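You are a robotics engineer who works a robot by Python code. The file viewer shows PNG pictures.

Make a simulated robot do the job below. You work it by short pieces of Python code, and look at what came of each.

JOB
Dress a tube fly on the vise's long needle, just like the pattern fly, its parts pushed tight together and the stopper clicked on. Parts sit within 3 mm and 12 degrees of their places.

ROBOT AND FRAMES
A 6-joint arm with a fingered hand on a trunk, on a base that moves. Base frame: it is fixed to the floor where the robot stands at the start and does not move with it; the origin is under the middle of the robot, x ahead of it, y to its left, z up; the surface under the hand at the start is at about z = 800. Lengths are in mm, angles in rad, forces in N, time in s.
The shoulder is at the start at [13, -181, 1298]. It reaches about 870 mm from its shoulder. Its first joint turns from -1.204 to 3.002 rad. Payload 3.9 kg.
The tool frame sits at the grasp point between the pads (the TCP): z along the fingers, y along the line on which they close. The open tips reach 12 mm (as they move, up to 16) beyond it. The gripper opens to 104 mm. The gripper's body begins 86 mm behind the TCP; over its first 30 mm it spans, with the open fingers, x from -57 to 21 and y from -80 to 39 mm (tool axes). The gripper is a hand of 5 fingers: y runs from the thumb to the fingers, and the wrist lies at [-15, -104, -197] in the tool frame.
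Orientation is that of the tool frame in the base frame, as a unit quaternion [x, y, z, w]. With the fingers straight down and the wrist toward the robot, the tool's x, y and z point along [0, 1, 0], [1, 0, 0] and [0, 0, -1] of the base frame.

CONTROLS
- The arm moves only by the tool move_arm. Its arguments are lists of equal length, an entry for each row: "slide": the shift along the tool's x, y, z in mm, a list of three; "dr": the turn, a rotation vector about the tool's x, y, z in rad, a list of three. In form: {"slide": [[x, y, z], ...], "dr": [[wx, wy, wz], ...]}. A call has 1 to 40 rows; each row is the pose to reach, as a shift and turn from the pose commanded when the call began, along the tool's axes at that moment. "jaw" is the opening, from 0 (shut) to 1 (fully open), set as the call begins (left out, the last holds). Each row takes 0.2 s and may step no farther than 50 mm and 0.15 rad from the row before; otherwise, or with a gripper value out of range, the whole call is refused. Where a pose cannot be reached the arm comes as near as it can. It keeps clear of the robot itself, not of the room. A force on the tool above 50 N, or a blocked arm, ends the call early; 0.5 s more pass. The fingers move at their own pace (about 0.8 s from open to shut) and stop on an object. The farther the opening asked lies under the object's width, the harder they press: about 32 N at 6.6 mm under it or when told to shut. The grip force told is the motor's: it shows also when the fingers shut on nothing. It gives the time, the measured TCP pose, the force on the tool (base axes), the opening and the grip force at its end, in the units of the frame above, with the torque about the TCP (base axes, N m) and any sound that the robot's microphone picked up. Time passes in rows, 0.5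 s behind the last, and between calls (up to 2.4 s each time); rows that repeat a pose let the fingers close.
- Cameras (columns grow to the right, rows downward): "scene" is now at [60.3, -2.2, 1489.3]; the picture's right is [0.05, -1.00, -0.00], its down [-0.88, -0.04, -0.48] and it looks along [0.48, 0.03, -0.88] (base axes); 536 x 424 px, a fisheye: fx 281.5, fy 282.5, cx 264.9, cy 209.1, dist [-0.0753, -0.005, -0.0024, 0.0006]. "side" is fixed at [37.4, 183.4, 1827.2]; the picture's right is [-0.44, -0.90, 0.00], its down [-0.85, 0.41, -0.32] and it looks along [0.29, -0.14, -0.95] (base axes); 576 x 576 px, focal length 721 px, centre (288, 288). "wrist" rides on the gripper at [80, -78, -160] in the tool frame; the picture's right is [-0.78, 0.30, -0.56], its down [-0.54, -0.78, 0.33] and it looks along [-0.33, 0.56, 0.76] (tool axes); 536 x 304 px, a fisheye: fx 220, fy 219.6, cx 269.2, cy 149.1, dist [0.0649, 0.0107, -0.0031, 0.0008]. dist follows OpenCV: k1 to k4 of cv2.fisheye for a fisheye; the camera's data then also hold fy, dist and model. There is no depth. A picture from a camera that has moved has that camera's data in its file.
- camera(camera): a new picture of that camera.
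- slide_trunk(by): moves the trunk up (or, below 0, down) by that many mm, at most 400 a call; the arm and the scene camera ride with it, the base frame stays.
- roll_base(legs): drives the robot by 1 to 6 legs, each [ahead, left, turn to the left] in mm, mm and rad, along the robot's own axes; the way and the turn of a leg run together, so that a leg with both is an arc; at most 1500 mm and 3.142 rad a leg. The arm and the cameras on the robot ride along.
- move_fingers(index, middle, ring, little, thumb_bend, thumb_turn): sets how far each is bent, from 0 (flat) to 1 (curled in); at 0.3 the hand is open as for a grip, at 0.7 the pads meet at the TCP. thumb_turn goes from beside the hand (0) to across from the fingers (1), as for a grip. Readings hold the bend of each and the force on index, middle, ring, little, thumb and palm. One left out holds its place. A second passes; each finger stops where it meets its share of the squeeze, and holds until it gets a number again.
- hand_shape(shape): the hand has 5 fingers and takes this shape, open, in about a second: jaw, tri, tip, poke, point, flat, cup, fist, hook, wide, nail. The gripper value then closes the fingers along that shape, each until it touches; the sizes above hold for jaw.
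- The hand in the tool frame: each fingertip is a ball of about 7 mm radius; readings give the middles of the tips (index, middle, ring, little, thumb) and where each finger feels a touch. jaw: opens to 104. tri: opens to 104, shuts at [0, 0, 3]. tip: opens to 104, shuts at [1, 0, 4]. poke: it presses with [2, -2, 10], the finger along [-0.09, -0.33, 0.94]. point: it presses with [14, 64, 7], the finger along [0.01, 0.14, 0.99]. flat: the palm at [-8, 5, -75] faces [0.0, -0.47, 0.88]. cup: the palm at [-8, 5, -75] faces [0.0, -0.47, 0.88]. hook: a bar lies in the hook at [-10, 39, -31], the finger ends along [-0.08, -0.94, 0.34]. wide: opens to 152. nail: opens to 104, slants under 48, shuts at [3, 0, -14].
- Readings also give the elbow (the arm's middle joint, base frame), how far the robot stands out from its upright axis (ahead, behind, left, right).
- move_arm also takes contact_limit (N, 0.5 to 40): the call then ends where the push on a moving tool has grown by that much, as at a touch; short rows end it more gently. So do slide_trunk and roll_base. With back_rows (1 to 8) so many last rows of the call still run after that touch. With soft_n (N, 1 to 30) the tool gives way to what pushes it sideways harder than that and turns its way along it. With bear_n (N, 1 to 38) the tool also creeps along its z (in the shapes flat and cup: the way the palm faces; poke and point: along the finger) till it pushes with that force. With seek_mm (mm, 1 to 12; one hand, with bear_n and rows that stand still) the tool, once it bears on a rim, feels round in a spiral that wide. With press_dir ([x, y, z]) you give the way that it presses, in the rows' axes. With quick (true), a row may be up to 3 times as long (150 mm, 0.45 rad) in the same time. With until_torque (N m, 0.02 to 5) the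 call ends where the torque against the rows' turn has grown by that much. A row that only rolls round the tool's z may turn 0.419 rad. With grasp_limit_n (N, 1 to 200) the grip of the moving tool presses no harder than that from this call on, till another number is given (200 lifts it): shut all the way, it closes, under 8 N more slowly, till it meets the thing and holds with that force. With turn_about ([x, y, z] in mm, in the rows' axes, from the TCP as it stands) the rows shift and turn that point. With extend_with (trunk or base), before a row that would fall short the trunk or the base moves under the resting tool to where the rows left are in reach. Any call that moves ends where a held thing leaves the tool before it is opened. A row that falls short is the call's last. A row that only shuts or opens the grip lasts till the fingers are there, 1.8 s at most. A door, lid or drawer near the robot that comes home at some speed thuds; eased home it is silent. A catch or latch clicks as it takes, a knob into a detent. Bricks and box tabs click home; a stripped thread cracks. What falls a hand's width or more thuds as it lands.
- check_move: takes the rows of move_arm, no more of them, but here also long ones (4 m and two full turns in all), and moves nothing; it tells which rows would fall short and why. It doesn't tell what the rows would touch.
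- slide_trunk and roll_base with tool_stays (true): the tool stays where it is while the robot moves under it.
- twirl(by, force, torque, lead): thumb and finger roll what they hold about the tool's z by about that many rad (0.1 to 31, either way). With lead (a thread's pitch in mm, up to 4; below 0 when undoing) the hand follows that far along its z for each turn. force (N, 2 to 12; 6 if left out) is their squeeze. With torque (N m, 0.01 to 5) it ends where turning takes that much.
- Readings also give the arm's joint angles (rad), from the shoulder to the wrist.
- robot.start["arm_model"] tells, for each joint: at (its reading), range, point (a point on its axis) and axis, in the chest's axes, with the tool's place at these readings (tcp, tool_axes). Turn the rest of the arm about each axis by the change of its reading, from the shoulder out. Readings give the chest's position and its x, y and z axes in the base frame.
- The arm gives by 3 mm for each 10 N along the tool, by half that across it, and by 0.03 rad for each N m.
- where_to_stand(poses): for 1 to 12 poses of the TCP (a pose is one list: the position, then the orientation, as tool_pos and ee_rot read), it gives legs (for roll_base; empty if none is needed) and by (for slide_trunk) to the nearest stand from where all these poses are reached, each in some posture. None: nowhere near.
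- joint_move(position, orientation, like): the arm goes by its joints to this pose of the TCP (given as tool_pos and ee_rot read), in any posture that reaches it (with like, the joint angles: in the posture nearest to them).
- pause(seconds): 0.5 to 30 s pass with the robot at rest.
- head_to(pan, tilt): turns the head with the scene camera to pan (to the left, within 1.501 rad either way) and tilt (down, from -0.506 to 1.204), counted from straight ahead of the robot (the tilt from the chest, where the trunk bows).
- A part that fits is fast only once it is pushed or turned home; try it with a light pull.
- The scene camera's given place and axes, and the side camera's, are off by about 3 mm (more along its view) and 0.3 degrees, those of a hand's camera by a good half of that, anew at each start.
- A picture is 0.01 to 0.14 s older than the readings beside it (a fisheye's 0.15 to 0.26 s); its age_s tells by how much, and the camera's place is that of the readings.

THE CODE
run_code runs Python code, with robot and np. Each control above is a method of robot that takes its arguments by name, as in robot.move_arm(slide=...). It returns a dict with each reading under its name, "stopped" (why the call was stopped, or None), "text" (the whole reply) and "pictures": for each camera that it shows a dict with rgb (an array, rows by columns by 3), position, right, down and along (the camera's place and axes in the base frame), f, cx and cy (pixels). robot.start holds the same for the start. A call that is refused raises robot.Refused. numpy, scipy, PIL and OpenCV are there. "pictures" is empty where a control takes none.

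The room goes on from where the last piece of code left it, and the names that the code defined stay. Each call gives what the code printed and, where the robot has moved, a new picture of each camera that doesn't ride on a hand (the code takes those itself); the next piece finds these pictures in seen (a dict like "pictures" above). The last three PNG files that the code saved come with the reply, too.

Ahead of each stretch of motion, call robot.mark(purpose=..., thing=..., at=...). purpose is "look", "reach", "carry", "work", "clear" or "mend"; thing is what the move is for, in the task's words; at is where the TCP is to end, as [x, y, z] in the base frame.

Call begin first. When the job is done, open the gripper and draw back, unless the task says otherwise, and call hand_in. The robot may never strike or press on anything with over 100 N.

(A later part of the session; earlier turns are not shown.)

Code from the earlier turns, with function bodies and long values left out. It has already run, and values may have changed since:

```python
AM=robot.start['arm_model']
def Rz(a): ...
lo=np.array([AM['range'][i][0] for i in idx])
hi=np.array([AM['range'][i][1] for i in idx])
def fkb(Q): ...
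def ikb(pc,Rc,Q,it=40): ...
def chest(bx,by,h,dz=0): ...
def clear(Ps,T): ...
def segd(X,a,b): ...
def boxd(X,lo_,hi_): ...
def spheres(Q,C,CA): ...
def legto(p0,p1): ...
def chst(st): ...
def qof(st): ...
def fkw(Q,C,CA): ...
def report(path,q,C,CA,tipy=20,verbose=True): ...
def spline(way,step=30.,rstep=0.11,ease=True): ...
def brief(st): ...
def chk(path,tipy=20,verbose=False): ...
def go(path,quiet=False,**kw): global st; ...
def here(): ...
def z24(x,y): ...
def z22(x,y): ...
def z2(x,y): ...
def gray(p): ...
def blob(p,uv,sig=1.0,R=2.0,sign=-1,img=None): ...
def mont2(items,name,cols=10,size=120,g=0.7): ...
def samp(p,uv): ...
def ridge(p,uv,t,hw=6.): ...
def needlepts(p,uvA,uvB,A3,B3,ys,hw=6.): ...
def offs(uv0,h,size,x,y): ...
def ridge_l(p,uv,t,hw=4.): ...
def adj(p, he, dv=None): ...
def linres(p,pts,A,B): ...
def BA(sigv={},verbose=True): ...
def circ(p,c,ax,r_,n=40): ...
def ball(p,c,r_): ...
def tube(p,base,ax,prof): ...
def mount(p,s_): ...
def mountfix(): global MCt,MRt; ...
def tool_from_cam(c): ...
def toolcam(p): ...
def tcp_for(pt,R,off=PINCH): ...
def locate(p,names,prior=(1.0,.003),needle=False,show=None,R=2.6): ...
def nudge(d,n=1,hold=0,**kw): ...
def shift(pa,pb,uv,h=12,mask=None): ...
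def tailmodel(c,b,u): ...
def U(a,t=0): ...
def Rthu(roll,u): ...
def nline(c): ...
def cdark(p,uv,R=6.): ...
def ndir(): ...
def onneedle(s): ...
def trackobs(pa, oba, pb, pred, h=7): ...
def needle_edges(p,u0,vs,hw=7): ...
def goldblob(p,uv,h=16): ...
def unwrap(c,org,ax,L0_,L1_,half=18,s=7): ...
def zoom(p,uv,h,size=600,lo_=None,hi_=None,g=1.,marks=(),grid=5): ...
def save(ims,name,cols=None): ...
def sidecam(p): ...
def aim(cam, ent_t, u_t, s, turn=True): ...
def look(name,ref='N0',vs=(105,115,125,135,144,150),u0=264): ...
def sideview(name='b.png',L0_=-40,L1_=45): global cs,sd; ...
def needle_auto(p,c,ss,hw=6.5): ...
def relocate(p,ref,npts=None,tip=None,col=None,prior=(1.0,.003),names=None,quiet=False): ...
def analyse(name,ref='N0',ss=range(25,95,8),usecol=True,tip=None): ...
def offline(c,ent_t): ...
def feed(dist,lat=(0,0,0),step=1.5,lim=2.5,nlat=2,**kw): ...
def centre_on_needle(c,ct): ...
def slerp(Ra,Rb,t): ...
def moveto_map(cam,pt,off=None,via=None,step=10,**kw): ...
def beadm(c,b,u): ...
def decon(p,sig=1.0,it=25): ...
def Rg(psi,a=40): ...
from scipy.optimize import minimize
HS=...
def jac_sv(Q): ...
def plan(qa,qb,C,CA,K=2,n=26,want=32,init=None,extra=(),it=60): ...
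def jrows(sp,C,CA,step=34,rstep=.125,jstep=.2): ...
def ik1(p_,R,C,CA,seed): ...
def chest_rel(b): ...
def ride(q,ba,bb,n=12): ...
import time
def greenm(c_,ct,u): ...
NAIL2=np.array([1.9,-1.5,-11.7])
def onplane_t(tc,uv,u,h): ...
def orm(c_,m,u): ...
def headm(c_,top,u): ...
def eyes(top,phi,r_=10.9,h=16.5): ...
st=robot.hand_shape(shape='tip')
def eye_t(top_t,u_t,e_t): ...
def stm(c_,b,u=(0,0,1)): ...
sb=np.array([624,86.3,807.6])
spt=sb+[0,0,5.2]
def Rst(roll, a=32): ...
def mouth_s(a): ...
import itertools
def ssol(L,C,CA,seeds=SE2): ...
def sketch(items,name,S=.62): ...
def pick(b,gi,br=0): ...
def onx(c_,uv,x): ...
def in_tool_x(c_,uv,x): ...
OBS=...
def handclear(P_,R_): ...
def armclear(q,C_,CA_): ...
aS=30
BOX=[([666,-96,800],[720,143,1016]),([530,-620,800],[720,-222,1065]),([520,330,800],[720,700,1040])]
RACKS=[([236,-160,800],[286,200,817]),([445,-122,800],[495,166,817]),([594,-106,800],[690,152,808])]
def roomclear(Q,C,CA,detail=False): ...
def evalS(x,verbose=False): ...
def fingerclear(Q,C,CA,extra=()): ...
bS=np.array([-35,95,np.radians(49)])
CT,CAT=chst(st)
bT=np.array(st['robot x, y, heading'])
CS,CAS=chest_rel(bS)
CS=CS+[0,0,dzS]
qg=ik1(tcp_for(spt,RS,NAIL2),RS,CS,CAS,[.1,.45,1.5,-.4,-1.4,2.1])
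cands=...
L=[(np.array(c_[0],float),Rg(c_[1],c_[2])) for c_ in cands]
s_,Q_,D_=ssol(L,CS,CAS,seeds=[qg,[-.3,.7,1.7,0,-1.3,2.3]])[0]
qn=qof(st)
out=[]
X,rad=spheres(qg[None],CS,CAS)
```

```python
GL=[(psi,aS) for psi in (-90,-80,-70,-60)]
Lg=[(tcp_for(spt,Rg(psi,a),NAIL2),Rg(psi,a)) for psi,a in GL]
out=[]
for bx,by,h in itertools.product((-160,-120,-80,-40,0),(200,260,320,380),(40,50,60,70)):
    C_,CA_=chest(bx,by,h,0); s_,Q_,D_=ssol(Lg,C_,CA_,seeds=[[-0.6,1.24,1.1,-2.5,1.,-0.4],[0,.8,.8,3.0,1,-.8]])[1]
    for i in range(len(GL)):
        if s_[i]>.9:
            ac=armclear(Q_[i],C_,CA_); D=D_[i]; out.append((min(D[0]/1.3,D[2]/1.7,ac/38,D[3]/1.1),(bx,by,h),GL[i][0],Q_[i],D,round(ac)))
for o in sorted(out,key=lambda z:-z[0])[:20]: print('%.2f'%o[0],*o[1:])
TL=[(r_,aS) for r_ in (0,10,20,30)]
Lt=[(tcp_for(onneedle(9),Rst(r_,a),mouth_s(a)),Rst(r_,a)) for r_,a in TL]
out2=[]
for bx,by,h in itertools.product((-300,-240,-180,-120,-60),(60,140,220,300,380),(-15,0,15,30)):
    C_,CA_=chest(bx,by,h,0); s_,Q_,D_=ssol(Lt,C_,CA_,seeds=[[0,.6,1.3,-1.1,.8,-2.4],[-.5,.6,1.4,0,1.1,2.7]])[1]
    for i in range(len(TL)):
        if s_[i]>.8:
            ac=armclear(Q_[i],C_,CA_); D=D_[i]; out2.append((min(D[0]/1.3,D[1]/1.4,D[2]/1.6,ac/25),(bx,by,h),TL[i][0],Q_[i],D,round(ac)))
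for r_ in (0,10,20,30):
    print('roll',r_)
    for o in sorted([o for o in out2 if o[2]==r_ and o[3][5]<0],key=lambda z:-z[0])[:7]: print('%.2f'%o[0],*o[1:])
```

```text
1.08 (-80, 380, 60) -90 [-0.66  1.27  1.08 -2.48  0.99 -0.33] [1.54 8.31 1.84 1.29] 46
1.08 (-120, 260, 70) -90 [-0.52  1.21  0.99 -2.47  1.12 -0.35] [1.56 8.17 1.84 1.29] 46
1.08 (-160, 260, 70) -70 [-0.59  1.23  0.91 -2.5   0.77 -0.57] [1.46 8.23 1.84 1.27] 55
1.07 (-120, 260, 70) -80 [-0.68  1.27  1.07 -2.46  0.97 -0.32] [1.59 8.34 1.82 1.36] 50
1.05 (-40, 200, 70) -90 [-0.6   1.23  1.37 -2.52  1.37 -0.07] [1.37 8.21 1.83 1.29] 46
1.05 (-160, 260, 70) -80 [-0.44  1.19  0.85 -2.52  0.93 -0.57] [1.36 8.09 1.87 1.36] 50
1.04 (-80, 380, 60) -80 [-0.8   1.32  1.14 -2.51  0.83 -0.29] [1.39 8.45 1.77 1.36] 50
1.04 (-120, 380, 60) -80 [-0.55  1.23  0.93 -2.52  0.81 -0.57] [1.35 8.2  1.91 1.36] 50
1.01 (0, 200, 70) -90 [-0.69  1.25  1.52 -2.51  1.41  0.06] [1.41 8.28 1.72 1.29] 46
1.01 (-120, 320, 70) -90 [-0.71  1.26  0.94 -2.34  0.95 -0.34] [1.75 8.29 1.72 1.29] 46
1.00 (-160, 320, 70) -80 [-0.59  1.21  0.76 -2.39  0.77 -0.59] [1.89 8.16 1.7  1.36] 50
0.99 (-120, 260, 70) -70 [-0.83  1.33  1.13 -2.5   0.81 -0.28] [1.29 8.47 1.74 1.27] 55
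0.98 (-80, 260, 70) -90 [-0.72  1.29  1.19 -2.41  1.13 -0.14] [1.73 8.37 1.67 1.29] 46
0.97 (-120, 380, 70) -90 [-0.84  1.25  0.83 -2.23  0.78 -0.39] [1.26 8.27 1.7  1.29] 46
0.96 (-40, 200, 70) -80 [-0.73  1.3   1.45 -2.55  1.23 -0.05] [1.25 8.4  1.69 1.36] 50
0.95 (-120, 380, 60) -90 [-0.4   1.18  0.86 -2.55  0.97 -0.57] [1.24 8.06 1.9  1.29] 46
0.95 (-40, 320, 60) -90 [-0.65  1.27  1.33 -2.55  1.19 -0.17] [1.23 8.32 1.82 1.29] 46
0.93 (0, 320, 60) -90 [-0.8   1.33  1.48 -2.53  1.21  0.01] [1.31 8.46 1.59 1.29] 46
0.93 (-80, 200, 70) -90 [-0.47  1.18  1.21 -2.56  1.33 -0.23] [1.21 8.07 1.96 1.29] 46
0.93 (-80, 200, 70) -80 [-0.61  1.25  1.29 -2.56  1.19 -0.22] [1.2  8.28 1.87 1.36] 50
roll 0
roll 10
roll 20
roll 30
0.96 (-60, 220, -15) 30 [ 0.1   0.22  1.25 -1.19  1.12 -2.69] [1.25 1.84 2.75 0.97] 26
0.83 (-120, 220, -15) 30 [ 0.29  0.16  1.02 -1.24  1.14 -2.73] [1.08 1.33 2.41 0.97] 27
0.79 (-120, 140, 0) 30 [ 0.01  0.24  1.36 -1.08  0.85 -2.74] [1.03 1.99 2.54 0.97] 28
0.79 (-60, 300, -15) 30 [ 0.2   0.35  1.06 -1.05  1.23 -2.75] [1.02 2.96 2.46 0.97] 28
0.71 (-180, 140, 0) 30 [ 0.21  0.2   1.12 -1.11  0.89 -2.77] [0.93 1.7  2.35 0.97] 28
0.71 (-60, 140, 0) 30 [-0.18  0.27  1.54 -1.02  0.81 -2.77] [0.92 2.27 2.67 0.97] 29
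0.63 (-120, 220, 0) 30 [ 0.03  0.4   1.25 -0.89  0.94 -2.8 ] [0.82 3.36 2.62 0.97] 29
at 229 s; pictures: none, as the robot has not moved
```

```python
GL=[(psi,aS) for psi in (-90,-80,-70,-60)]
Lg=[(tcp_for(spt,Rg(psi,a),NAIL2),Rg(psi,a)) for psi,a in GL]
TL=[(r_,aS) for r_ in (-10,0,10,20,30)]
Lt=[(tcp_for(onneedle(9),Rst(r_,a),mouth_s(a)),Rst(r_,a)) for r_,a in TL]
out=[]; t0=time.time()
for bx,by,h,dz in itertools.product((-220,-190,-160,-120,-80),(60,120,180,240,300,360),(45,52,59,66,73),(-40,0)):
    C_,CA_=chest(bx,by,h,dz); s_,Q_,D_=ssol(Lg,C_,CA_,seeds=[[-0.6,1.24,1.1,-2.5,1.,-0.4]])[1]
    i=s_.argmax()
    if s_[i]<.6: continue
    s2,Q2,D2=ssol(Lt,C_,CA_,seeds=[[-.8,.95,1.2,-2.4,-1.4,-.8]])[0]; j=s2.argmax()
    out.append((min(s_[i],s2[j]),(bx,by,h,dz),GL[i][0],Q_[i],D_[i],round(armclear(Q_[i],C_,CA_)),TL[j][0],Q2[j],D2[j],round(armclear(Q2[j],C_,CA_))))
for o in sorted(out,key=lambda z:-z[0])[:14]: print('%.2f'%o[0],*o[1:6],'|',*o[6:])
print(time.time()-t0)
```

```text
0.96 (-190, 300, 59, 0) -60 [-0.08  1.09  0.63 -2.62  0.57 -1.22] [0.98 7.71 1.28 1.09] 42 | 10 [-0.91  0.89  0.57 -2.11 -1.74 -0.36] [0.96 6.77 1.42 0.97] 24
0.94 (-190, 360, 52, -40) -60 [-0.    1.13  0.64 -2.51  0.57 -1.43] [1.41 7.87 1.24 1.09] 25 | 10 [-0.9   1.01  0.49 -2.12 -1.77 -0.22] [0.94 7.36 1.15 0.97] 23
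0.76 (-190, 300, 66, 0) -70 [-0.27  1.14  0.63 -2.54  0.67 -0.93] [1.28 7.93 1.45 1.27] 55 | 10 [-0.95  0.79  0.45 -2.03 -1.82 -0.3 ] [0.76 6.18 1.21 0.97] 24
0.73 (-160, 360, 52, 0) -60 [-0.1   1.08  0.71 -2.61  0.55 -1.27] [1.   7.69 1.27 1.09] 40 | 20 [-0.97  0.95  0.59 -2.18 -1.69 -0.21] [0.73 7.1  1.4  0.97] 47
0.70 (-160, 360, 45, -40) -60 [ 0.06  1.07  0.85 -2.69  0.7  -1.37] [0.7  7.62 1.71 0.92] 20 | 10 [-0.94  1.09  0.7  -2.15 -1.71 -0.34] [0.84 7.72 1.48 0.97] 24
0.68 (-190, 360, 52, 0) -60 [ 0.22  1.01  0.35 -2.56  0.42 -1.64] [1.21 7.38 0.68 1.01] 22 | 20 [-0.82  0.97  0.44 -2.27 -1.68 -0.11] [1.3  7.16 1.01 0.97] 45
0.67 (-190, 360, 59, 0) -70 [-0.    1.08  0.43 -2.6   0.56 -1.22] [1.05 7.7  1.01 1.27] 44 | 20 [-0.85  0.87  0.27 -2.2  -1.78 -0.04] [0.92 6.62 0.67 0.97] 44
0.66 (-120, 360, 52, 0) -60 [-0.38  1.17  0.99 -2.67  0.62 -0.92] [0.77 8.04 1.57 1.09] 53 | 10 [-0.91  0.88  0.54 -2.19 -1.84 -0.33] [0.66 6.71 1.4  0.97] 24
0.63 (-190, 360, 59, -40) -70 [-0.26  1.21  0.67 -2.46  0.67 -1.07] [1.62 8.17 1.42 1.27] 48 | 10 [-0.94  0.9   0.35 -2.04 -1.85 -0.16] [0.63 6.82 0.93 0.97] 22
0.62 (-220, 360, 66, -40) -70 [-0.21  1.18  0.32 -2.21  0.5  -1.36] [1.13 8.06 0.73 1.27] 36 | 20 [-1.    0.84  0.24 -2.01 -1.8   0.04] [0.62 6.45 0.63 0.97] 43
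0.59 (-160, 360, 59, 0) -70 [-0.31  1.15  0.74 -2.57  0.66 -0.92] [1.15 7.97 1.54 1.27] 55 | 20 [-1.    0.85  0.47 -2.12 -1.77 -0.16] [0.59 6.51 1.23 0.97] 46
0.58 (-220, 240, 66, 0) -60 [ 0.02  1.08  0.44 -2.61  0.55 -1.26] [1.02 7.67 1.01 1.09] 40 | 10 [-1.01  0.88  0.69 -1.98 -1.69 -0.47] [0.58 6.69 1.71 0.97] 26
0.58 (-160, 360, 66, 0) -80 [-0.49  1.18  0.69 -2.43  0.73 -0.72] [1.73 8.08 1.58 1.36] 50 | 20 [-0.97  0.73  0.27 -2.08 -1.86 -0.06] [0.58 5.79 0.75 0.97] 44
0.54 (-160, 300, 59, 0) -60 [-0.31  1.15  0.87 -2.64  0.64 -0.95] [0.9  7.97 1.59 1.09] 53 | 10 [-1.02  0.87  0.69 -2.07 -1.76 -0.45] [0.54 6.67 1.77 0.97] 26
19.09879732131958
at 229 s; pictures: none, as the robot has not moved
```

```python
def evalS(x,verbose=False):
    bx,by,h,psi,roll=x; C_,CA_=chest(bx,by,h,0); Rg_=Rg(psi,aS); Rt_=Rst(roll,aS); wv=Rz(psi)@[0,1,0]
    L=[(tcp_for(spt,Rg_,NAIL2),Rg_),(tcp_for(spt+[0,0,35]-wv*25,Rg_,NAIL2),Rg_),(tcp_for(onneedle(10),Rt_,mouth_s(aS)),Rt_),(tcp_for(onneedle(-35),Rt_,mouth_s(aS)),Rt_)]
    pc=np.array([CA_.T@(p_-C_) for p_,_ in L]); Rc=np.array([CA_.T@R for _,R in L])
    Q,e,J=ikb(pc,Rc,np.array([[-.1,1.1,.7,-2.6,.6,-1.2]]*2+[[-.9,.9,.6,-2.1,-1.7,-.4]]*2),it=16)
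    T,Rt,Ps,As=fkb(Q); m=np.minimum(Q-lo,hi-Q).min(1); cl=clear(Ps,T); sv=np.linalg.svd(J,compute_uv=False)[:,-1]; rc=roomclear(Q,C_,CA_,detail=True)
    D=np.c_[m/.22,cl/35,sv/38,rc[:,:11].min(1)/28,rc[:,11:].min(1)/18]
    if verbose: print(Q); print(D); print(rc[:,:11].min(1),rc[:,11:].min(1))
    return np.log(np.exp(-10*D).sum())/10+e.max()*.1
best=None
for x0 in ([-190,300,59,-60,12],[-175,330,56,-60,14],[-200,290,62,-64,12]):
    r_=minimize(lambda y:evalS(np.array(x0)+y*[12,20,2.5,4,4]),np.zeros(5),method='Nelder-Mead',options=dict(maxfev=500,xatol=.03,fatol=1e-3,initial_simplex=np.vstack([np.zeros(5),np.eye(5)])))
    x=np.array(x0)+r_.x*[12,20,2.5,4,4]; print(x,r_.fun)
    if best is None or r_.fun<best[0]: best=(r_.fun,x)
evalS(best[1],True)
```

```text
[-187.54  282.37   55.13  -54.16   11.55] -0.7244015448764641
[-188.39  281.2    55.36  -54.31   11.47] -0.7244095390972307
[-199.29  265.79   57.91  -55.09   10.45] -0.7208280658933239
[[ 0.04  1.03  0.65 -2.66  0.55 -1.38]
 [-0.28  1.21  0.93 -2.55  0.62 -1.12]
 [-0.95  0.96  0.75 -2.11 -1.64 -0.46]
 [-0.82  0.92  0.47 -2.2  -1.74 -0.27]]
[[0.93 6.42 0.99 1.14 1.11]
 [1.41 6.98 1.18 1.15 0.83]
 [0.91 6.13 1.37 1.04 1.15]
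 [1.21 5.93 0.91 1.15 3.03]]
[32.04 32.09 29.2  32.1 ] [19.95 14.93 20.74 54.56]
at 229 s; pictures: none, as the robot has not moved
```

```python
GL=[(psi,aS) for psi in (-90,-75,-60,-50)]
Lg=[(tcp_for(spt,Rg(psi,a),NAIL2),Rg(psi,a)) for psi,a in GL]
for b in [(-120,260,70,0),(-160,300,60,0),(-120,260,70,55),(-80,380,60,55),(-160,260,80,55),(-60,380,70,55)]:
    C_,CA_=chest(*b); s_,Q_,D_=ssol(Lg,C_,CA_,seeds=[[-0.6,1.1,1.1,.6,-1.,2.6],[-.2,.7,.9,0,-.8,2.6],[-.7,1.,1.2,.3,-1.,-2.9]])[0]
    print(b)
    for i in range(len(GL)):
        X,rad=spheres(Q_[i][None],C_,CA_); print('  ',GL[i][0],'%.2f'%s_[i],Q_[i],D_[i],X[0,1].round(),X[0,6].round(),X[0,7].round())
C_,CA_=chest(-150,260,68,0); Rg_=Rg(-75,aS); q1_=ik1(tcp_for(spt,Rg_,NAIL2),Rg_,C_,CA_,[-0.6,1.24,1.1,-2.5,1.,-0.4]); print(q1_,spheres(q1_[None],C_,CA_)[0][0,:11].round())
C2,CA2=chest(-160,230,47,0); Rt_=Rst(10,aS); q2_=ik1(tcp_for(onneedle(0),Rt_,mouth_s(aS)),Rt_,C2,CA2,[-.9,.9,.8,-2.1,-1.6,-.4]); print(q2_,spheres(q2_[None],C2,CA2)[0][0,:11].round(),armclear(q2_,C2,CA2))
sketch([([q1_],C_,CA_),([q2_],C2,CA2)],'a.png')
```

```text
(-120, 260, 70, 0)
   -90 -0.12 [-0.57  1.02  1.24  0.43 -1.25  3.03] [-0.12  7.44  1.66  0.51] [ 296.   48. 1137.] [465. 195. 931.] [517. 189. 965.]
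   -75 -0.30 [-0.8   1.1   1.33  0.35 -1.01  3.08] [-0.3   7.76  1.61  0.37] [ 301.   25. 1173.] [442. 147. 932.] [494. 158. 965.]
   -60 -0.45 [-0.99  1.15  1.32  0.16 -0.76 -3.11] [-0.45  7.94  1.5   0.47] [ 304.   14. 1199.] [433.  94. 935.] [480. 122. 965.]
   -50 -0.04 [-1.07  1.16  1.27 -0.05 -0.58 -3.01] [-0.04  7.97  1.4   0.58] [ 303.    8. 1208.] [437.  56. 939.] [476.  96. 965.]
(-160, 300, 60, 0)
   -90 -0.95 [ 0.03  0.83  0.8   0.07 -1.14  2.59] [ 1.63  6.42  1.59 -0.95] [ 232.  128. 1075.] [481. 215. 922.] [517. 189. 965.]
   -75 -1.24 [-0.21  0.9   0.97  0.14 -0.97  2.55] [ 1.81  6.82  2.03 -1.24] [ 220.   77. 1090.] [454. 176. 922.] [494. 158. 965.]
   -60 -1.68 [-0.38  0.96  1.03  0.15 -0.72  2.51] [ 1.97  7.14  2.06 -1.68] [ 215.   45. 1111.] [437. 131. 921.] [480. 122. 965.]
   -50 -1.50 [-0.46  0.99  1.01  0.13 -0.53  2.47] [ 2.13  7.27  1.62 -1.5 ] [ 214.   33. 1122.] [433. 100. 921.] [476.  96. 965.]
(-120, 260, 70, 55)
   -90 -0.25 [-0.28  0.82  0.92  0.19 -1.14  2.88] [ 0.49  6.35  1.89 -0.25] [ 268.   92. 1127.] [470. 202. 927.] [517. 189. 965.]
   -75 -0.41 [-0.48  0.85  1.04  0.14 -0.95  2.86] [ 0.55  6.55  2.33 -0.41] [ 263.   53. 1146.] [445. 159. 927.] [494. 158. 965.]
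   -60 -0.59 [-0.62  0.88  1.05  0.01 -0.71  2.87] [ 0.52  6.69  2.28 -0.59] [ 259.   28. 1164.] [433. 110. 927.] [480. 122. 965.]
   -50 -0.45 [-0.68  0.89  1.01 -0.13 -0.52  2.91] [ 0.35  6.74  1.65 -0.45] [ 258.   19. 1172.] [432.  74. 928.] [476.  96. 965.]
(-80, 380, 60, 55)
   -90 0.11 [-0.4   0.84  1.01  0.15 -1.03  2.86] [0.57 6.45 2.21 0.11] [ 265.  124. 1137.] [470. 203. 927.] [517. 189. 965.]
   -75 -0.66 [-0.56  0.87  1.06  0.06 -0.81  2.85] [ 0.59  6.63  2.54 -0.66] [ 256.   95. 1156.] [446. 160. 926.] [494. 158. 965.]
   -60 -0.55 [-0.66  0.88  1.02 -0.12 -0.54  2.9 ] [ 0.42  6.73  1.71 -0.55] [ 251.   79. 1170.] [432. 108. 927.] [480. 122. 965.]
   -50 -0.32 [-0.69  0.89  0.91 -0.38 -0.32  3.05] [-0.18  6.77  0.89 -0.32] [ 250.   74. 1175.] [433.  67. 931.] [476.  96. 965.]
(-160, 260, 80, 55)
   -90 0.34 [-0.34  0.86  0.64  0.39 -0.94  2.85] [0.59 6.61 1.08 0.34] [ 260.  151. 1140.] [471. 203. 926.] [517. 189. 965.]
   -75 -0.49 [-0.58  0.88  0.81  0.31 -0.76  2.9 ] [ 0.4   6.7   1.75 -0.49] [ 255.  105. 1160.] [445. 157. 927.] [494. 158. 965.]
   -60 -0.38 [-0.7   0.87  0.81  0.12 -0.51  2.96] [ 0.18  6.65  1.68 -0.38] [ 249.   82. 1171.] [432. 105. 929.] [480. 122. 965.]
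   -50 -0.32 [-0.72  0.86  0.72 -0.14 -0.3   3.08] [-0.32  6.57  0.96 -0.25] [ 245.   76. 1171.] [434.  65. 932.] [476.  96. 965.]
(-60, 380, 70, 55)
   -90 -0.37 [-0.82  0.91  1.17  0.32 -0.97 -3.09] [-0.37  6.87  2.32  1.29] [ 315.  118. 1194.] [462. 187. 936.] [517. 189. 965.]
   -75 -0.23 [-0.93  0.9   1.17  0.09 -0.75 -3.06] [-0.23  6.79  2.44  0.63] [ 306.  100. 1207.] [442. 140. 937.] [494. 158. 965.]
   -60 0.31 [-0.99  0.87  1.07 -0.25 -0.51 -2.92] [0.31 6.67 1.55 0.45] [ 297.   90. 1213.] [436.  84. 942.] [480. 122. 965.]
   -50 0.60 [-1.    0.88  0.92 -0.71 -0.32 -2.59] [0.6  6.69 0.76 0.78] [ 298.   89. 1215.] [450.  41. 956.] [476.  96. 965.]
[-0.49  1.21  0.95 -2.55  0.9  -0.55] [[ 215.  102. 1216.]
 [ 298.   59. 1181.]
 [ 383.   68. 1126.]
 [ 421.   86. 1097.]
 [ 459.  105. 1067.]
 [ 497.  124. 1038.]
 [ 535.  142. 1008.]
 [ 494.  158.  965.]
 [ 480.  163.  951.]
 [ 486.  165.  975.]
 [ 523.  132.  927.]]
[-0.9   1.04  1.04 -2.19 -1.49 -0.65] [[  73.  -79. 1210.]
 [ 112. -163. 1172.]
 [ 168. -198. 1094.]
 [ 196. -201. 1051.]
 [ 224. -204. 1008.]
 [ 252. -207.  965.]
 [ 280. -210.  922.]
 [ 246. -166.  896.]
 [ 234. -152.  888.]
 [ 236. -176.  892.]
 [ 282. -128.  912.]] 28.990435981159933
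at 229 s; pictures: a.png
```

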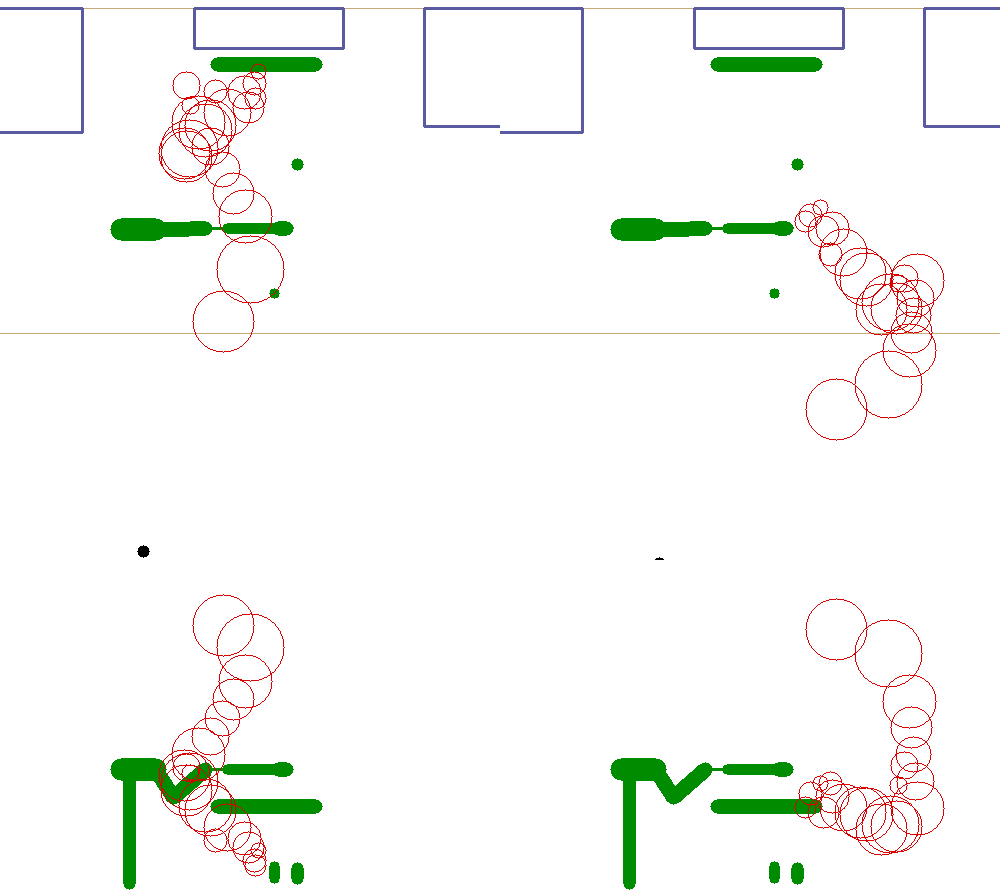

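```python
def basepath(ba,bb,n=12):
    lg=legto(ba,bb); out=[]
    for t in np.linspace(0,1,n):
        th=lg[2]*t+1e-9; v=np.array(lg[:2])*t
        d=Rz(np.degrees(ba[2]))[:2,:2]@(np.array([[np.sin(th),-(1-np.cos(th))],[1-np.cos(th),np.sin(th)]])@v/th)
        out.append(np.r_[ba[:2]+d,ba[2]+th])
    return out
def stays(P_,R_,q,ba,bb,n=14):
    res=[]
    for b in basepath(ba,bb,n):
        C_,CA_=chest_rel(b); Q,e,J=ikb((CA_.T@(P_-C_))[None],(CA_.T@R_)[None],q[None],it=14); q=Q[0]; T,Rt,Ps,As=fkb(Q)
        res.append((e[0],np.minimum(q-lo,hi-q).min(),jac_sv(Q)[0],clear(Ps,T)[0],roomclear(Q,C_,CA_)[0]))
    res=np.array(res); return q,(res[:,0].max(),*res[:,1:].min(0))
def jline(qa,qb,C_,CA_,n=30,verbose=False):
    Q=qa+(qb-qa)*np.linspace(0,1,n)[:,None]; T,Rt,Ps,As=fkb(Q); X=T@CA_.T+C_
    d=segd(X,X[0],X[-1]); r=dict(room=int(roomclear(Q,C_,CA_).min()),fing=int(fingerclear(Q,C_,CA_).min()),body=int(clear(Ps,T).min()),len=int(np.linalg.norm(np.diff(X,axis=0),axis=1).sum()),dev=int(d.max()),sink=int(min(X[0,2],X[-1,2])-X[:,2].min()))
    if verbose: print(X[::3].round().tolist()); print(roomclear(Q,C_,CA_).round()); print(fingerclear(Q,C_,CA_).round())
    return r
bS1=np.array([-140,270,np.radians(68)]); C1,CA1=chest_rel(bS1); psiS=-78; RS=Rg(psiS,aS)
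qg=ik1(tcp_for(spt,RS,NAIL2),RS,C1,CA1,[-0.6,1.24,1.1,-2.5,1.,-0.4]); print('qg',qg,armclear(qg,C1,CA1),jac_sv(qg[None]))
for hv in ((590,80,860),(570,70,920),(560,60,980),(540,60,1040)):
    for ps in (-78,):
        try: q=ik1(np.array(hv,float),Rg(ps,aS),C1,CA1,qg); print(hv,q,roomclear(q[None],C1,CA1).round(),fingerclear(q[None],C1,CA1).round(),jac_sv(q[None]).round())
        except AssertionError as e: print(hv,'no',e)
P0,R0_=here(); n_=ndir(); wb=R0_[:,2]-n_*(R0_[:,2]@n_); wb/=np.linalg.norm(wb)
for W in ((325,10,1020),(330,10,1080),(380,20,1100),(420,40,1100),(420,100,1100)):
    for f in (0,.5,1):
        R_=slerp(R0_,RS,f)
        try: q=ik1(np.array(W,float),R_,CT,CAT,qof(st))
        except AssertionError: print(W,f,'noik'); continue
        qe,r=stays(np.array(W,float),R_,q,bT,bS1); print(W,f,q,'->',qe,np.round(r,2))
```

```text
qg [-0.55  1.22  0.97 -2.53  0.93 -0.48] 51.214751300834976 [58.78]
(590, 80, 860) no [72.5]
(570, 70, 920) no [223.62]
(560, 60, 980) no [327.23]
(540, 60, 1040) no [361.04]
(325, 10, 1020) 0 [-0.14  0.37  1.7  -1.47 -1.01  1.28] -> [-1.33  0.74  2.15 -0.81 -2.29  2.03] [ 0.   -0.28 41.93 93.29 70.97]
(325, 10, 1020) 0.5 [ 0.04  0.31  1.88 -0.89 -1.37  1.29] -> [-1.55  0.87  2.49 -0.4  -2.42  2.83] [70.09 -0.44  1.8  77.54 78.31]
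(325, 10, 1020) 1 [ 0.06  0.63  2.07 -0.09 -1.74  1.88] -> [-1.84  0.75  2.65 -0.4  -1.95 -2.77] [165.1   -0.69   2.18  83.96  70.15]
(330, 10, 1080) 0 [-0.09  0.41  1.84 -1.31 -1.03  1.06] -> [-1.68  1.12  2.4  -0.42 -2.62  2.44] [ 45.5   -0.67   0.33 102.39  91.06]
(330, 10, 1080) 0.5 [ 0.14  0.34  1.98 -0.83 -1.48  1.13] -> [-1.76  1.12  2.67 -0.19 -2.68 -3.13] [114.58  -0.67   0.71  85.44 117.57]
(330, 10, 1080) 1 [ 0.19  0.69  2.13 -0.01 -1.9   1.83] -> [-1.83  0.81  2.78 -0.62 -2.25 -2.96] [178.31  -0.68   1.03  64.56 108.41]
(380, 20, 1100) 0 [ 0.09  0.36  1.72 -1.3  -0.97  0.99] -> [-1.58  1.21  2.3  -0.44 -2.69  2.26] [101.23  -0.78   0.17  91.01  53.77]
(380, 20, 1100) 0.5 [ 0.33  0.29  1.81 -0.85 -1.43  1.08] -> [-1.4   1.13  2.47 -0.53 -2.78  2.5 ] [174.12  -0.88   3.93  74.22 100.1 ]
(380, 20, 1100) 1 [ 0.43  0.52  1.92 -0.16 -1.87  1.63] -> [-1.52  0.88  2.78 -0.53 -2.52 -3.05] [223.32  -0.85   1.12  67.51 105.86]
(420, 40, 1100) 0 [ 0.23  0.29  1.56 -1.38 -0.92  1.  ] -> [-1.46  1.27  2.16 -0.63 -2.66  1.94] [109.48  -0.66   1.39  73.25  13.97]
(420, 40, 1100) 0.5 [ 0.45  0.22  1.64 -0.91 -1.36  1.1 ] -> [-1.27  1.14  2.38 -0.31 -2.75  2.62] [141.53  -0.74   0.7   63.19  69.26]
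(420, 40, 1100) 1 [ 0.57  0.4   1.73 -0.29 -1.79  1.55] -> [-1.36  1.2   2.66 -0.24 -2.85 -3.1 ] [228.78  -0.84   0.63  83.75 102.41]
(420, 100, 1100) 0 [ 0.28  0.12  1.54 -1.53 -0.91  0.98] -> [-1.3   1.39  2.26 -0.33 -2.77  2.  ] [78.02 -0.76  0.44 29.8  25.26]
(420, 100, 1100) 0.5 [ 0.49  0.05  1.59 -1.09 -1.35  1.09] -> [-1.04  1.27  2.44  0.07 -2.85  2.72] [115.19  -0.85   7.91  29.73  86.11]
(420, 100, 1100) 1 [ 0.62  0.2   1.7  -0.5  -1.79  1.5 ] -> [-0.99  1.14  2.65 -0.1  -2.89  3.03] [187.46  -0.88   0.    75.91 106.77]
at 229 s; pictures: none, as the robot has not moved
```

```python
def handclear2(P_,R_):
    X=np.array([P_+R_@h[:3] for h in HS]); d=np.min([segd(X,a,b)-r for a,b,r in OBS]+[boxd(X,*b) for b in BOX],0)-HS[:,3]
    dt=np.min([boxd(X,[195,-700,700],[720,720,800])]+[boxd(X,*b) for b in RACKS],0)-HS[:,3]
    return int(d.min()),int(dt.min())
NC=np.array([2.9,-1.5,-14.4])   # middle between the closed nail contacts
def gpose(psi,a,h=7.8): R_=Rg(psi,a); return sb+[0,0,h]-R_@NC,R_
print(list(range(30,166,15)))
for a in (-20,-30,-38,-45,-52): print(a,[handclear2(*gpose(psi,a)) for psi in range(30,166,15)])
```

```text
[30, 45, 60, 75, 90, 105, 120, 135, 150, 165]
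-20 [(-12, 26), (-13, 26), (-17, 26), (-22, 26), (-28, 26), (-35, 26), (-39, 26), (-39, 26), (-38, 26), (-42, 26)]
-30 [(-8, 26), (-8, 26), (-7, 26), (-7, 26), (-11, 26), (-19, 26), (-32, 27), (-41, 27), (-35, 27), (-42, 27)]
-38 [(-6, 22), (-5, 22), (-4, 22), (-2, 22), (-1, 22), (-5, 23), (-21, 24), (-44, 25), (-37, 25), (-41, 24)]
-45 [(-2, 18), (0, 18), (1, 18), (4, 18), (5, 18), (5, 20), (-10, 22), (-34, 23), (-43, 23), (-38, 21)]
-52 [(2, 14), (5, 6), (9, 7), (12, 6), (0, 6), (0, 6), (2, 14), (-22, 21), (-37, 15), (-35, 15)]
at 229 s; pictures: none, as the robot has not moved
```

```python
def exitscore(b,verbose=False):
    C_,CA_=chest(*b); res=[]
    for tcp in ((612,20,822),(600,-50,830),(570,-110,840),(510,-150,850),(440,-160,860)):
        cs_=[(psi,a) for psi in (-85,-72,-60,-48) for a in (30,38,46)]
        s_,Q_,D_=ssol([(np.array(tcp,float),Rg(*c_)) for c_ in cs_],C_,CA_,seeds=[[0,.4,1.6,-.4,-1.4,2.3]])[0]; i=s_.argmax(); res.append(s_[i])
        if verbose: print('   ',tcp,cs_[i],Q_[i],D_[i])
    return np.round(res,2)
for b in [(-40,-30,50,-72),(-80,0,45,-75),(-40,-60,50,-75),(-60,-100,52,-80),(-40,-120,55,-75),(-10,-150,55,-70),(-60,-60,45,-85)]:
    C_,CA_=chest(*b); s_,Q_,D_=ssol([gpose(psi,30) for psi in (-70,-63,-56)],C_,CA_,seeds=[[.3,.2,1.2,-.6,-1.4,2.1]])[0]; i=s_.argmax()
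    print(b,'grasp',(-70,-63,-56)[i],Q_[i],D_[i],'arm %d'%armclear(Q_[i],C_,CA_),'exit',exitscore(b))
exitscore((-60,-100,52,-80),True)
```

```text
(-40, -30, 50, -72) grasp -70 [ 0.44  0.14  1.17 -0.67 -1.51  2.23] [1.99 1.47 3.17 1.22] arm 26 exit [1.36 1.5  1.57 1.07 0.9 ]
(-80, 0, 45, -75) grasp -63 [ 0.49  0.16  1.09 -0.63 -1.33  2.08] [2.26 1.81 3.   1.16] arm 26 exit [1.37 1.5  1.75 1.4  1.  ]
(-40, -60, 50, -75) grasp -63 [ 0.46  0.11  1.16 -0.69 -1.43  2.15] [2.05 1.3  3.15 1.16] arm 28 exit [1.31 1.5  1.85 1.49 1.  ]
(-60, -100, 52, -80) grasp -56 [ 0.52  0.14  1.07 -0.66 -1.34  2.09] [2.15 1.73 2.97 0.94] arm 24 exit [1.32 1.5  1.85 1.46 1.22]
(-40, -120, 55, -75) grasp -56 [ 0.48  0.14  1.12 -0.66 -1.39  2.12] [2.15 1.57 3.06 0.94] arm 22 exit [1.31 1.5  1.85 1.35 1.2 ]
(-10, -150, 55, -70) grasp -56 [ 0.49  0.05  1.09 -0.75 -1.4   2.16] [1.81 1.01 3.02 0.89] arm 19 exit [0.92 1.5  1.85 1.32 0.81]
(-60, -60, 45, -85) grasp -63 [ 0.58  0.05  1.   -0.74 -1.36  2.12] [1.79 1.41 2.84 1.14] arm 25 exit [1.19 1.5  1.85 1.64 1.17]
    (612, 20, 822) (-85, 46) [ 0.45  0.12  1.1  -0.88 -1.56  2.64] [1.46 1.32 2.97 1.36]
    (600, -50, 830) (-48, 46) [-0.1   0.47  1.74 -0.43 -1.18  2.28] [2.89 3.94 3.   1.5 ]
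    (570, -110, 840) (-60, 46) [-0.23  0.52  1.89 -0.46 -1.4   2.46] [2.15 4.33 2.71 1.85]
    (510, -150, 850) (-72, 46) [-0.33  0.43  2.04 -0.58 -1.64  2.55] [1.46 3.62 2.51 1.64]
    (440, -160, 860) (-72, 46) [-0.46  0.25  2.21 -0.76 -1.64  2.48] [1.22 2.1  2.55 3.37]
at 229 s; pictures: none, as the robot has not moved
```

```python
RACKS=[([236,-160,800],[286,200,808]),([445,-122,800],[495,166,808]),([594,-106,800],[690,152,808])]
OBS=OBS[:10]+[((x_,y_,808),(x_,y_,816),2) for x_,y_ in ((261.5,-130),(261,-56),(260,95.5),(468.5,-91),(468.5,59),(468.2,134))]
def evalS(x,verbose=False):
    bx,by,h,dz,psi,roll=x; C_,CA_=chest(bx,by,h,dz); Pg,Rg_=gpose(psi,aS); Rt_=Rst(roll,aS)
    L=[(Pg,Rg_),(Pg+[0,0,13],Rg_),(tcp_for(onneedle(10),Rt_,mouth_s(aS)),Rt_),(tcp_for(onneedle(-35),Rt_,mouth_s(aS)),Rt_)]
    pc=np.array([CA_.T@(p_-C_) for p_,_ in L]); Rc=np.array([CA_.T@R for _,R in L])
    Q,e,J=ikb(pc,Rc,np.array([[.45,.15,1.15,-.65,-1.4,2.15]]*2+[[-.8,.55,2.15,.7,.7,1.55]]*2),it=14)
    T,Rt,Ps,As=fkb(Q); m=np.minimum(Q-lo,hi-Q).min(1); cl=clear(Ps,T); sv=np.linalg.svd(J,compute_uv=False)[:,-1]; rc=roomclear(Q,C_,CA_,detail=True)
    D=np.c_[m/.2,cl/30,sv/38,rc[:,:11].min(1)/[30,24,24,24],rc[:,11:].min(1)/[20,13,15,15]]
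    if verbose: print(Q); print(D); print(rc[:,:11].round(),rc[:,11:].min(1))
    return np.log(np.exp(-10*D).sum())/10+e.max()*.1+max(0,bx+5)*.05
best=None
for x0 in ([-40,-30,48,-72,-65,5],[-70,10,45,-72,-64,5],[-20,-70,53,-70,-64,5]):
    sc_=np.array([20,20,3,10,4,5])
    r_=minimize(lambda y:evalS(np.array(x0)+y*sc_),np.zeros(6),method='Nelder-Mead',options=dict(maxfev=700,xatol=.03,fatol=1e-3,initial_simplex=np.vstack([np.zeros(6),np.eye(6)])))
    x=np.array(x0)+r_.x*sc_; print(x,r_.fun)
    if best is None or r_.fun<best[0]: best=(r_.fun,x)
evalS(best[1],True)
```

```text
[ -7.52 -82.71  54.99 -72.9  -61.95   3.88] -0.8524619877433552
[-16.66 -64.81  52.3  -67.88 -59.66   4.16] -0.8442200476990382
[ -8.09 -81.85  54.72 -71.92 -61.82   4.15] -0.8535197975024458
[[ 0.36  0.12  1.29 -0.68 -1.51  2.17]
 [ 0.37  0.13  1.33 -0.68 -1.54  2.15]
 [-0.8   0.11  2.24  0.44  0.53  1.58]
 [-0.95  0.31  2.28  0.67  0.71  1.46]]
[[2.49 1.12 2.65 1.06 1.24]
 [2.33 1.16 2.69 1.06 1.23]
 [1.35 1.22 1.11 1.02 1.38]
 [1.02 3.04 1.1  1.39 3.64]]
[[121.  58.  33.  32.  36.  39.  36.  60.  75.  55.  58.]
 [120.  59.  28.  25.  28.  33.  33.  59.  75.  55.  59.]
 [227. 173. 119. 109.  97.  82.  58.  24.  28.  29.  47.]
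 [245. 189. 134. 125. 112.  94.  65.  37.  33.  37.  52.]] [24.7  16.01 20.75 54.58]
at 229 s; pictures: none, as the robot has not moved
```

```python
bS=np.array([-18,-68,np.radians(53)]); dzS=-72; psiS=-62; rollS=6
evalS([-18,-68,53,-72,-62,6],True)
CS,CAS=chest_rel(bS); CS=CS+[0,0,dzS]
Pg,RS=gpose(psiS,aS); qg=ik1(Pg,RS,CS,CAS,[.4,.15,1.25,-.65,-1.5,2.15]); print('qg',qg,armclear(qg,CS,CAS))
cands=[((x_,y_,z_),psi,a) for x_ in (440,490,540) for y_ in (-110,-150) for z_ in (840,865) for psi in (-75,-60,-45) for a in (32,44)]
s_,Q_,D_=ssol([(np.array(c_[0],float),Rg(c_[1],c_[2])) for c_ in cands],CS,CAS,seeds=[[0,.4,1.9,-.5,-1.4,2.3]])[0]
qn=qof(st); out=[]
for cnd,sc_,q,D in zip(cands,s_,Q_,D_):
    if sc_<1.1: continue
    rd=ride(q,bT,bS,n=14); low=min(roomclear(q[None],CS+[0,0,z],CAS)[0] for z in (72,48,24,0))
    PT=rd[0,2:]; ln=np.linalg.norm(PT-[330,10,1000])+np.linalg.norm(np.array(cnd[0])-[624,86,830])
    out.append((ln+100*(np.linalg.norm(q-qn)+np.linalg.norm(q-qg))+30*max(0,40-min(rd[:,:2].min(),low)),cnd,q,rd[:,:2].min(0).round(),PT.round(),round(low),D))
for o in sorted(out,key=lambda z:z[0])[:10]: print(round(o[0]),*o[1:])
```

```text
[[ 0.37  0.13  1.27 -0.67 -1.48  2.16]
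 [ 0.38  0.13  1.31 -0.67 -1.52  2.13]
 [-0.82  0.2   2.27  0.58  0.53  1.52]
 [-0.97  0.42  2.3   0.8   0.73  1.41]]
[[2.61 1.18 2.62 1.07 1.24]
 [2.46 1.21 2.67 1.04 1.24]
 [1.2  1.94 0.85 1.17 1.38]
 [0.91 3.75 0.99 1.49 3.64]]
[[123.  59.  34.  32.  35.  37.  36.  61.  75.  55.  58.]
 [122.  59.  29.  25.  27.  31.  34.  60.  75.  55.  59.]
 [231. 176. 123. 115. 104.  90.  67.  28.  29.  33.  49.]
 [253. 196. 142. 133. 120. 102.  72.  41.  36.  41.  54.]] [24.83 16.07 20.75 54.58]
qg [ 0.36  0.13  1.29 -0.67 -1.49  2.15] 32.30535398816255
Traceback (most recent call last):
  File "code90", line 10, in ride
    C,CA=chest_rel(np.r_[ba[:2]+d,ba[2]+th]); out.append((roomclear(q[None],C,CA)[0],fingerclear(q[None],C,CA)[0],*fkw(q,C,CA)[0][0]))
                                                          ~~~~~~~~~^^^^^^^^^^^^^^
  File "code154", line 4, in roomclear
    X,rad=spheres(Q,C,CA)
          ~~~~~~~^^^^^^^^
  File "code21", line 4, in spheres
    T,Rt,Ps,As=fkb(Q)
               ~~~^^^
  File "code7", line 9, in fkb
    Ps.append(R@PT[i]+t); As.append(R@AX[i])
              ~^~~~~~
ValueError: matmul: Input operand 1 does not have enough dimensions (has 0, gufunc core with signature (n?,k),(k,m?)->(n?,m?) requires 1)
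at 229 s; pictures: none, as the robot has not moved
```

```python
PT=np.array(AM['point'])[[0,1,3,4,5,6]].astype(float)
print(fkw(qof(st),CT,CAT)[0][0],here()[0],fkw(qg,CS,CAS)[0][0],Pg)
out=[]
for cnd,sc_,q,D in zip(cands,s_,Q_,D_):
    if sc_<1.1: continue
    rd=ride(q,bT,bS,n=14); low=min(roomclear(q[None],CS+[0,0,z],CAS)[0] for z in (72,48,24,0))
    pT_=rd[0,2:]; ln=np.linalg.norm(pT_-[330,10,1000])+np.linalg.norm(np.array(cnd[0])-[624,86,830])
    out.append((ln+100*(np.linalg.norm(q-qn)+np.linalg.norm(q-qg))+30*max(0,40-min(rd[:,:2].min(),low)),cnd,q,rd[:,:2].min(0).round(),pT_.round(),round(low),D))
for o in sorted(out,key=lambda z:z[0])[:10]: print(round(o[0]),*o[1:])
```

```text
[362.76  19.38 991.72] [363.   14.7 988.8] [628.81  87.23 801.53] [628.84  87.18 801.48]
736 ((490, -110, 840), -60, 44) [-0.56  0.34  2.18 -0.67 -1.45  2.49] [56. 62.] [162.  -2. 912.] 48 [1.35 2.85 2.44 2.19]
787 ((540, -110, 840), -60, 44) [-0.5   0.52  2.09 -0.51 -1.47  2.57] [37. 52.] [202. -32. 912.] 37 [1.68 4.3  2.2  1.69]
788 ((490, -110, 840), -45, 44) [-0.78  0.61  2.22 -0.57 -1.24  2.63] [61. 59.] [162.  -2. 912.] 59 [1.18 4.25 1.62 2.67]
789 ((540, -110, 865), -60, 44) [-0.51  0.59  2.17 -0.46 -1.55  2.57] [43. 52.] [202. -32. 937.] 37 [1.36 4.82 1.77 1.68]
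813 ((490, -150, 840), -75, 44) [-0.52  0.35  2.15 -0.65 -1.67  2.63] [50. 44.] [138. -34. 912.] 42 [1.35 2.97 2.44 1.9 ]
868 ((440, -150, 840), -75, 44) [-0.59  0.15  2.21 -0.84 -1.59  2.56] [74. 89.] [ 98.  -4. 912.] 57 [1.19 1.21 2.75 2.61]
1086 ((490, -150, 840), -60, 44) [-0.74  0.55  2.22 -0.57 -1.46  2.71] [43. 32.] [138. -34. 912.] 43 [1.15 4.09 1.79 1.94]
1117 ((490, -110, 840), -60, 32) [-0.46  0.39  2.22 -0.48 -1.68  2.29] [41. 62.] [162.  -2. 912.] 27 [1.18 3.31 1.99 1.25]
at 229 s; pictures: none, as the robot has not moved
```

```python
qR=sorted(out,key=lambda z:z[0])[0][2].copy()
P0,R0_=here(); n_=ndir(); wb=R0_[:,2]-n_*(R0_[:,2]@n_); wb/=np.linalg.norm(wb)
b1=P0-wb*26+[0,-2,0]; b2=P0-wb*58+[-4,-4,-8]
PR,RR=fkw(qR,CT,CAT)[0]
wayA=[(b1,R0_),(b2,slerp(R0_,RR,.1)),((b2+PR)/2+[0,0,8],slerp(R0_,RR,.55)),(PR,RR)]
pathA=spline(wayA,step=26,rstep=.11); Q=chk(pathA); print(fingerclear(Q,CT,CAT).round())
wv=Rz(psiS)@[0,1,0]
Ppre=Pg+[0,0,17]-wv*6; qpre=ik1(Ppre,RS,CS,CAS,qg); print('pre',armclear(qpre,CS,CAS),roomclear(qpre[None],CS,CAS),fingerclear(qpre[None],CS,CAS))
spI=plan(qR,qpre,CS,CAS,K=2,n=26,want=30,it=80); pathI=jrows(spI,CS,CAS); Q=report(pathI,qR,CS,CAS); print(fingerclear(Q,CS,CAS).round())
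Rt_=Rst(rollS,aS); qt=ik1(tcp_for(onneedle(-45),Rt_,mouth_s(aS)),Rt_,CS,CAS,[-.9,.4,2.3,.8,.7,1.4]); print('qt',qt)
print(jline(qR,qt,CS,CAS,verbose=True))
```

```text
n19 e0.0 m0.34 sv73 body59 room58 tips20 dq0.15 [-0.56  0.34  2.18 -0.67 -1.45  2.49]
[ 34.  46.  55.  63.  70.  77.  84.  91.  99. 109. 121. 124. 123. 122. 122. 122. 122. 115. 110.]
pre 23.931956573126207 [17.46] [10.18]
cost 2.8 room 17 fing 10 sv 68 lim 0.23 body 34
0 [ 500. -103.  838.] [-0.54  0.37  2.16 -0.63 -1.43  2.49] e0.0 m0.36 sv72 body93 room46 tips20 dq0.04
1 [520. -92. 835.] [-0.51  0.44  2.12 -0.55 -1.41  2.49] e0.0 m0.39 sv70 body109 room36 tips38 dq0.08
2 [548. -80. 834.] [-0.45  0.52  2.07 -0.45 -1.38  2.48] e0.0 m0.44 sv68 body127 room30 tips66 dq0.10
3 [578. -73. 837.] [-0.39  0.58  2.01 -0.38 -1.36  2.48] e0.0 m0.51 sv68 body142 room30 tips87 dq0.08
4 [608. -75. 841.] [-0.3   0.61  1.93 -0.34 -1.39  2.46] e0.0 m0.55 sv71 body148 room29 tips71 dq0.09
5 [625. -83. 843.] [-0.21  0.57  1.85 -0.39 -1.48  2.42] e0.0 m0.53 sv77 body139 room30 tips68 dq0.10
6 [627. -88. 841.] [-0.13  0.5   1.79 -0.46 -1.57  2.39] e0.0 m0.44 sv84 body125 room31 tips71 dq0.09
7 [619. -86. 837.] [-0.04  0.42  1.72 -0.55 -1.66  2.35] e0.0 m0.35 sv92 body105 room29 tips76 dq0.09
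8 [604. -68. 832.] [ 0.06  0.31  1.63 -0.66 -1.75  2.3 ] e0.0 m0.26 sv101 body79 room31 tips81 dq0.11
9 [596. -39. 828.] [ 0.15  0.24  1.56 -0.72 -1.78  2.26] e0.0 m0.23 sv106 body59 room32 tips81 dq0.09
10 [598.  -9. 825.] [ 0.21  0.19  1.5  -0.73 -1.75  2.22] e0.0 m0.26 sv107 body47 room33 tips83 dq0.06
11 [605.  21. 822.] [ 0.26  0.16  1.45 -0.72 -1.69  2.18] e0.0 m0.31 sv106 body40 room29 tips85 dq0.06
12 [614.  50. 819.] [ 0.31  0.14  1.41 -0.7  -1.62  2.15] e0.0 m0.38 sv105 body36 room26 tips87 dq0.07
13 [620.  73. 819.] [ 0.34  0.13  1.38 -0.68 -1.57  2.13] e0.0 m0.44 sv103 body34 room20 tips89 dq0.06
14 [624.  84. 819.] [ 0.35  0.13  1.36 -0.67 -1.54  2.12] e0.0 m0.47 sv103 body34 room17 tips89 dq0.03
[27. 33. 32. 35. 39. 30. 33. 41. 39. 35. 32. 30. 19.  9. 10.]
qt [-1.01  0.46  2.3   0.82  0.79  1.42]
[[490.0, -110.0, 840.0], [473.0, -67.0, 815.0], [445.0, -27.0, 802.0], [414.0, 6.0, 804.0], [384.0, 30.0, 819.0], [359.0, 44.0, 846.0], [344.0, 46.0, 879.0], [340.0, 36.0, 915.0], [345.0, 14.0, 948.0], [357.0, -19.0, 975.0]]
[48. 43. 28. 14.  2. -4.  1. 11.  8.  7.  7.  8. 10. 14. 19. 24. 31. 38. 46. 52. 51. 50. 47. 42. 40. 39. 40. 41. 39. 36.]
[27. 18. 16.  6. -5.  1. -3. -6. -8. -9. -8. -6. -3.  1.  7. 13. 20. 28. 37. 46. 55. 55. 45. 33. 23. 14. 12. 18. 30. 45.]
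{'room': -3, 'fing': -8, 'body': 85, 'len': 422, 'dev': 154, 'sink': 38}
at 229 s; pictures: none, as the robot has not moved
```

```python
qout=ik1(np.array([560,-85,845.]),Rg(-60,38),CS,CAS,qR)
# (i) raised flip: find a branch-0 posture from which the straight joint line to the pre-push posture is clear
def costflip(x,verbose=False):
    qa=qR+x[:6]; qt2=qt+x[6:]*[1,1,1,1,1,1]
    s=np.linspace(0,1,20)[:,None]; Q1=qout+(qa-qout)*s[::2]; Q2=qa+(qt2-qa)*s; Q3=qt2+(qt-qt2)*s[::3]
    Q=np.vstack([Q1,Q2,Q3]); T,Rt,Ps,As=fkb(Q)
    pen=(np.maximum(30-roomclear(Q,CS,CAS),0)**2).sum()/40+(np.maximum(45-fingerclear(Q2,CS,CAS),0)**2).sum()/40+(np.maximum(.18-np.minimum(Q-lo,hi-Q),0)**2).sum()*60+(np.maximum(30-clear(Ps,T),0)**2).sum()/60
    pen+=(np.maximum(32-jac_sv(np.vstack([Q1,Q3])),0)**2).sum()/100
    L=np.linalg.norm(np.diff(T,axis=0),axis=1).sum()
    if verbose: print('len',L,'pen',pen,qa,qt2,fkw(qa,CS,CAS)[0][0],fkw(qt2,CS,CAS)[0][0]); print(jline(qa,qt2,CS,CAS,verbose=True))
    return L/150+pen+(x[6:]**2).sum()*2
r_=minimize(costflip,np.r_[0,.3,0,-.3,.4,0,0,0,0,0,0,0],method='L-BFGS-B',options=dict(maxiter=80)); costflip(r_.x,True); xflip=r_.x
# (ii) long way round in the present branch
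Rt_=Rst(rollS,aS)
for s_ in (10,-45):
    q=ik1(tcp_for(onneedle(s_),Rt_,mouth_s(aS)),Rt_,CS,CAS,[-.9,.6,2.,-2.2,-.9,-1.5]); T,Rt,Ps,As=fkb(q[None]); print(q,armclear(q,CS,CAS),jac_sv(q[None]),clear(Ps,T),np.minimum(q-lo,hi-q).min())
qt0=q; spW=plan(qout,qt0,CS,CAS,K=3,n=30,want=32,it=80); pw=jrows(spW,CS,CAS); Pp=np.array([p for p,_ in pw]); print(len(pw),np.linalg.norm(np.diff(Pp,axis=0),axis=1).sum(),Pp[::3].round().tolist())
```

```text
len 500.03052220961706 pen 23.15720903508497 [-0.99  0.7   2.34 -1.11 -0.74  2.36] [-0.95  0.52  2.17  0.59  0.57  1.34] [393.86  -9.25 919.67] [356.46  -6.74 924.06]
[[394.0, -9.0, 920.0], [378.0, -4.0, 889.0], [359.0, 2.0, 868.0], [340.0, 9.0, 857.0], [324.0, 16.0, 856.0], [313.0, 21.0, 862.0], [309.0, 24.0, 874.0], [313.0, 23.0, 889.0], [324.0, 17.0, 904.0], [342.0, 5.0, 917.0]]
[30. 30. 31. 33. 35. 38. 41. 44. 46. 49. 52. 54. 55. 57. 58. 58. 59. 59. 58. 55. 53. 50. 48. 46. 45. 45. 45. 40. 34. 29.]
[44. 48. 52. 56. 60. 65. 69. 64. 59. 54. 50. 47. 45. 44. 43. 43. 44. 45. 47. 49. 52. 55. 58. 56. 53. 50. 48. 45. 43. 44.]
{'room': 29, 'fing': 43, 'body': 83, 'len': 213, 'dev': 81, 'sink': 64}
[-0.81  0.65  1.98 -2.2  -0.89 -1.58] 19.554947405231573 [82.34] [85.27] 0.3432485191766883
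[-0.98  0.82  1.96 -2.11 -1.12 -1.55] 21.779614779601957 [79.54] [118.83] 0.16918928972043612
cost 4.2 room 3 fing 39 sv 54 lim 0.17 body 105
47 301.8349344647728 [[561.0, -86.0, 846.0], [567.0, -91.0, 850.0], [571.0, -97.0, 854.0], [571.0, -101.0, 860.0], [568.0, -103.0, 867.0], [561.0, -103.0, 877.0], [551.0, -99.0, 889.0], [539.0, -91.0, 905.0], [525.0, -79.0, 923.0], [511.0, -66.0, 942.0], [496.0, -54.0, 960.0], [479.0, -46.0, 976.0], [459.0, -42.0, 987.0], [434.0, -42.0, 993.0], [404.0, -43.0, 994.0], [373.0, -47.0, 989.0]]
at 229 s; pictures: none, as the robot has not moved
```

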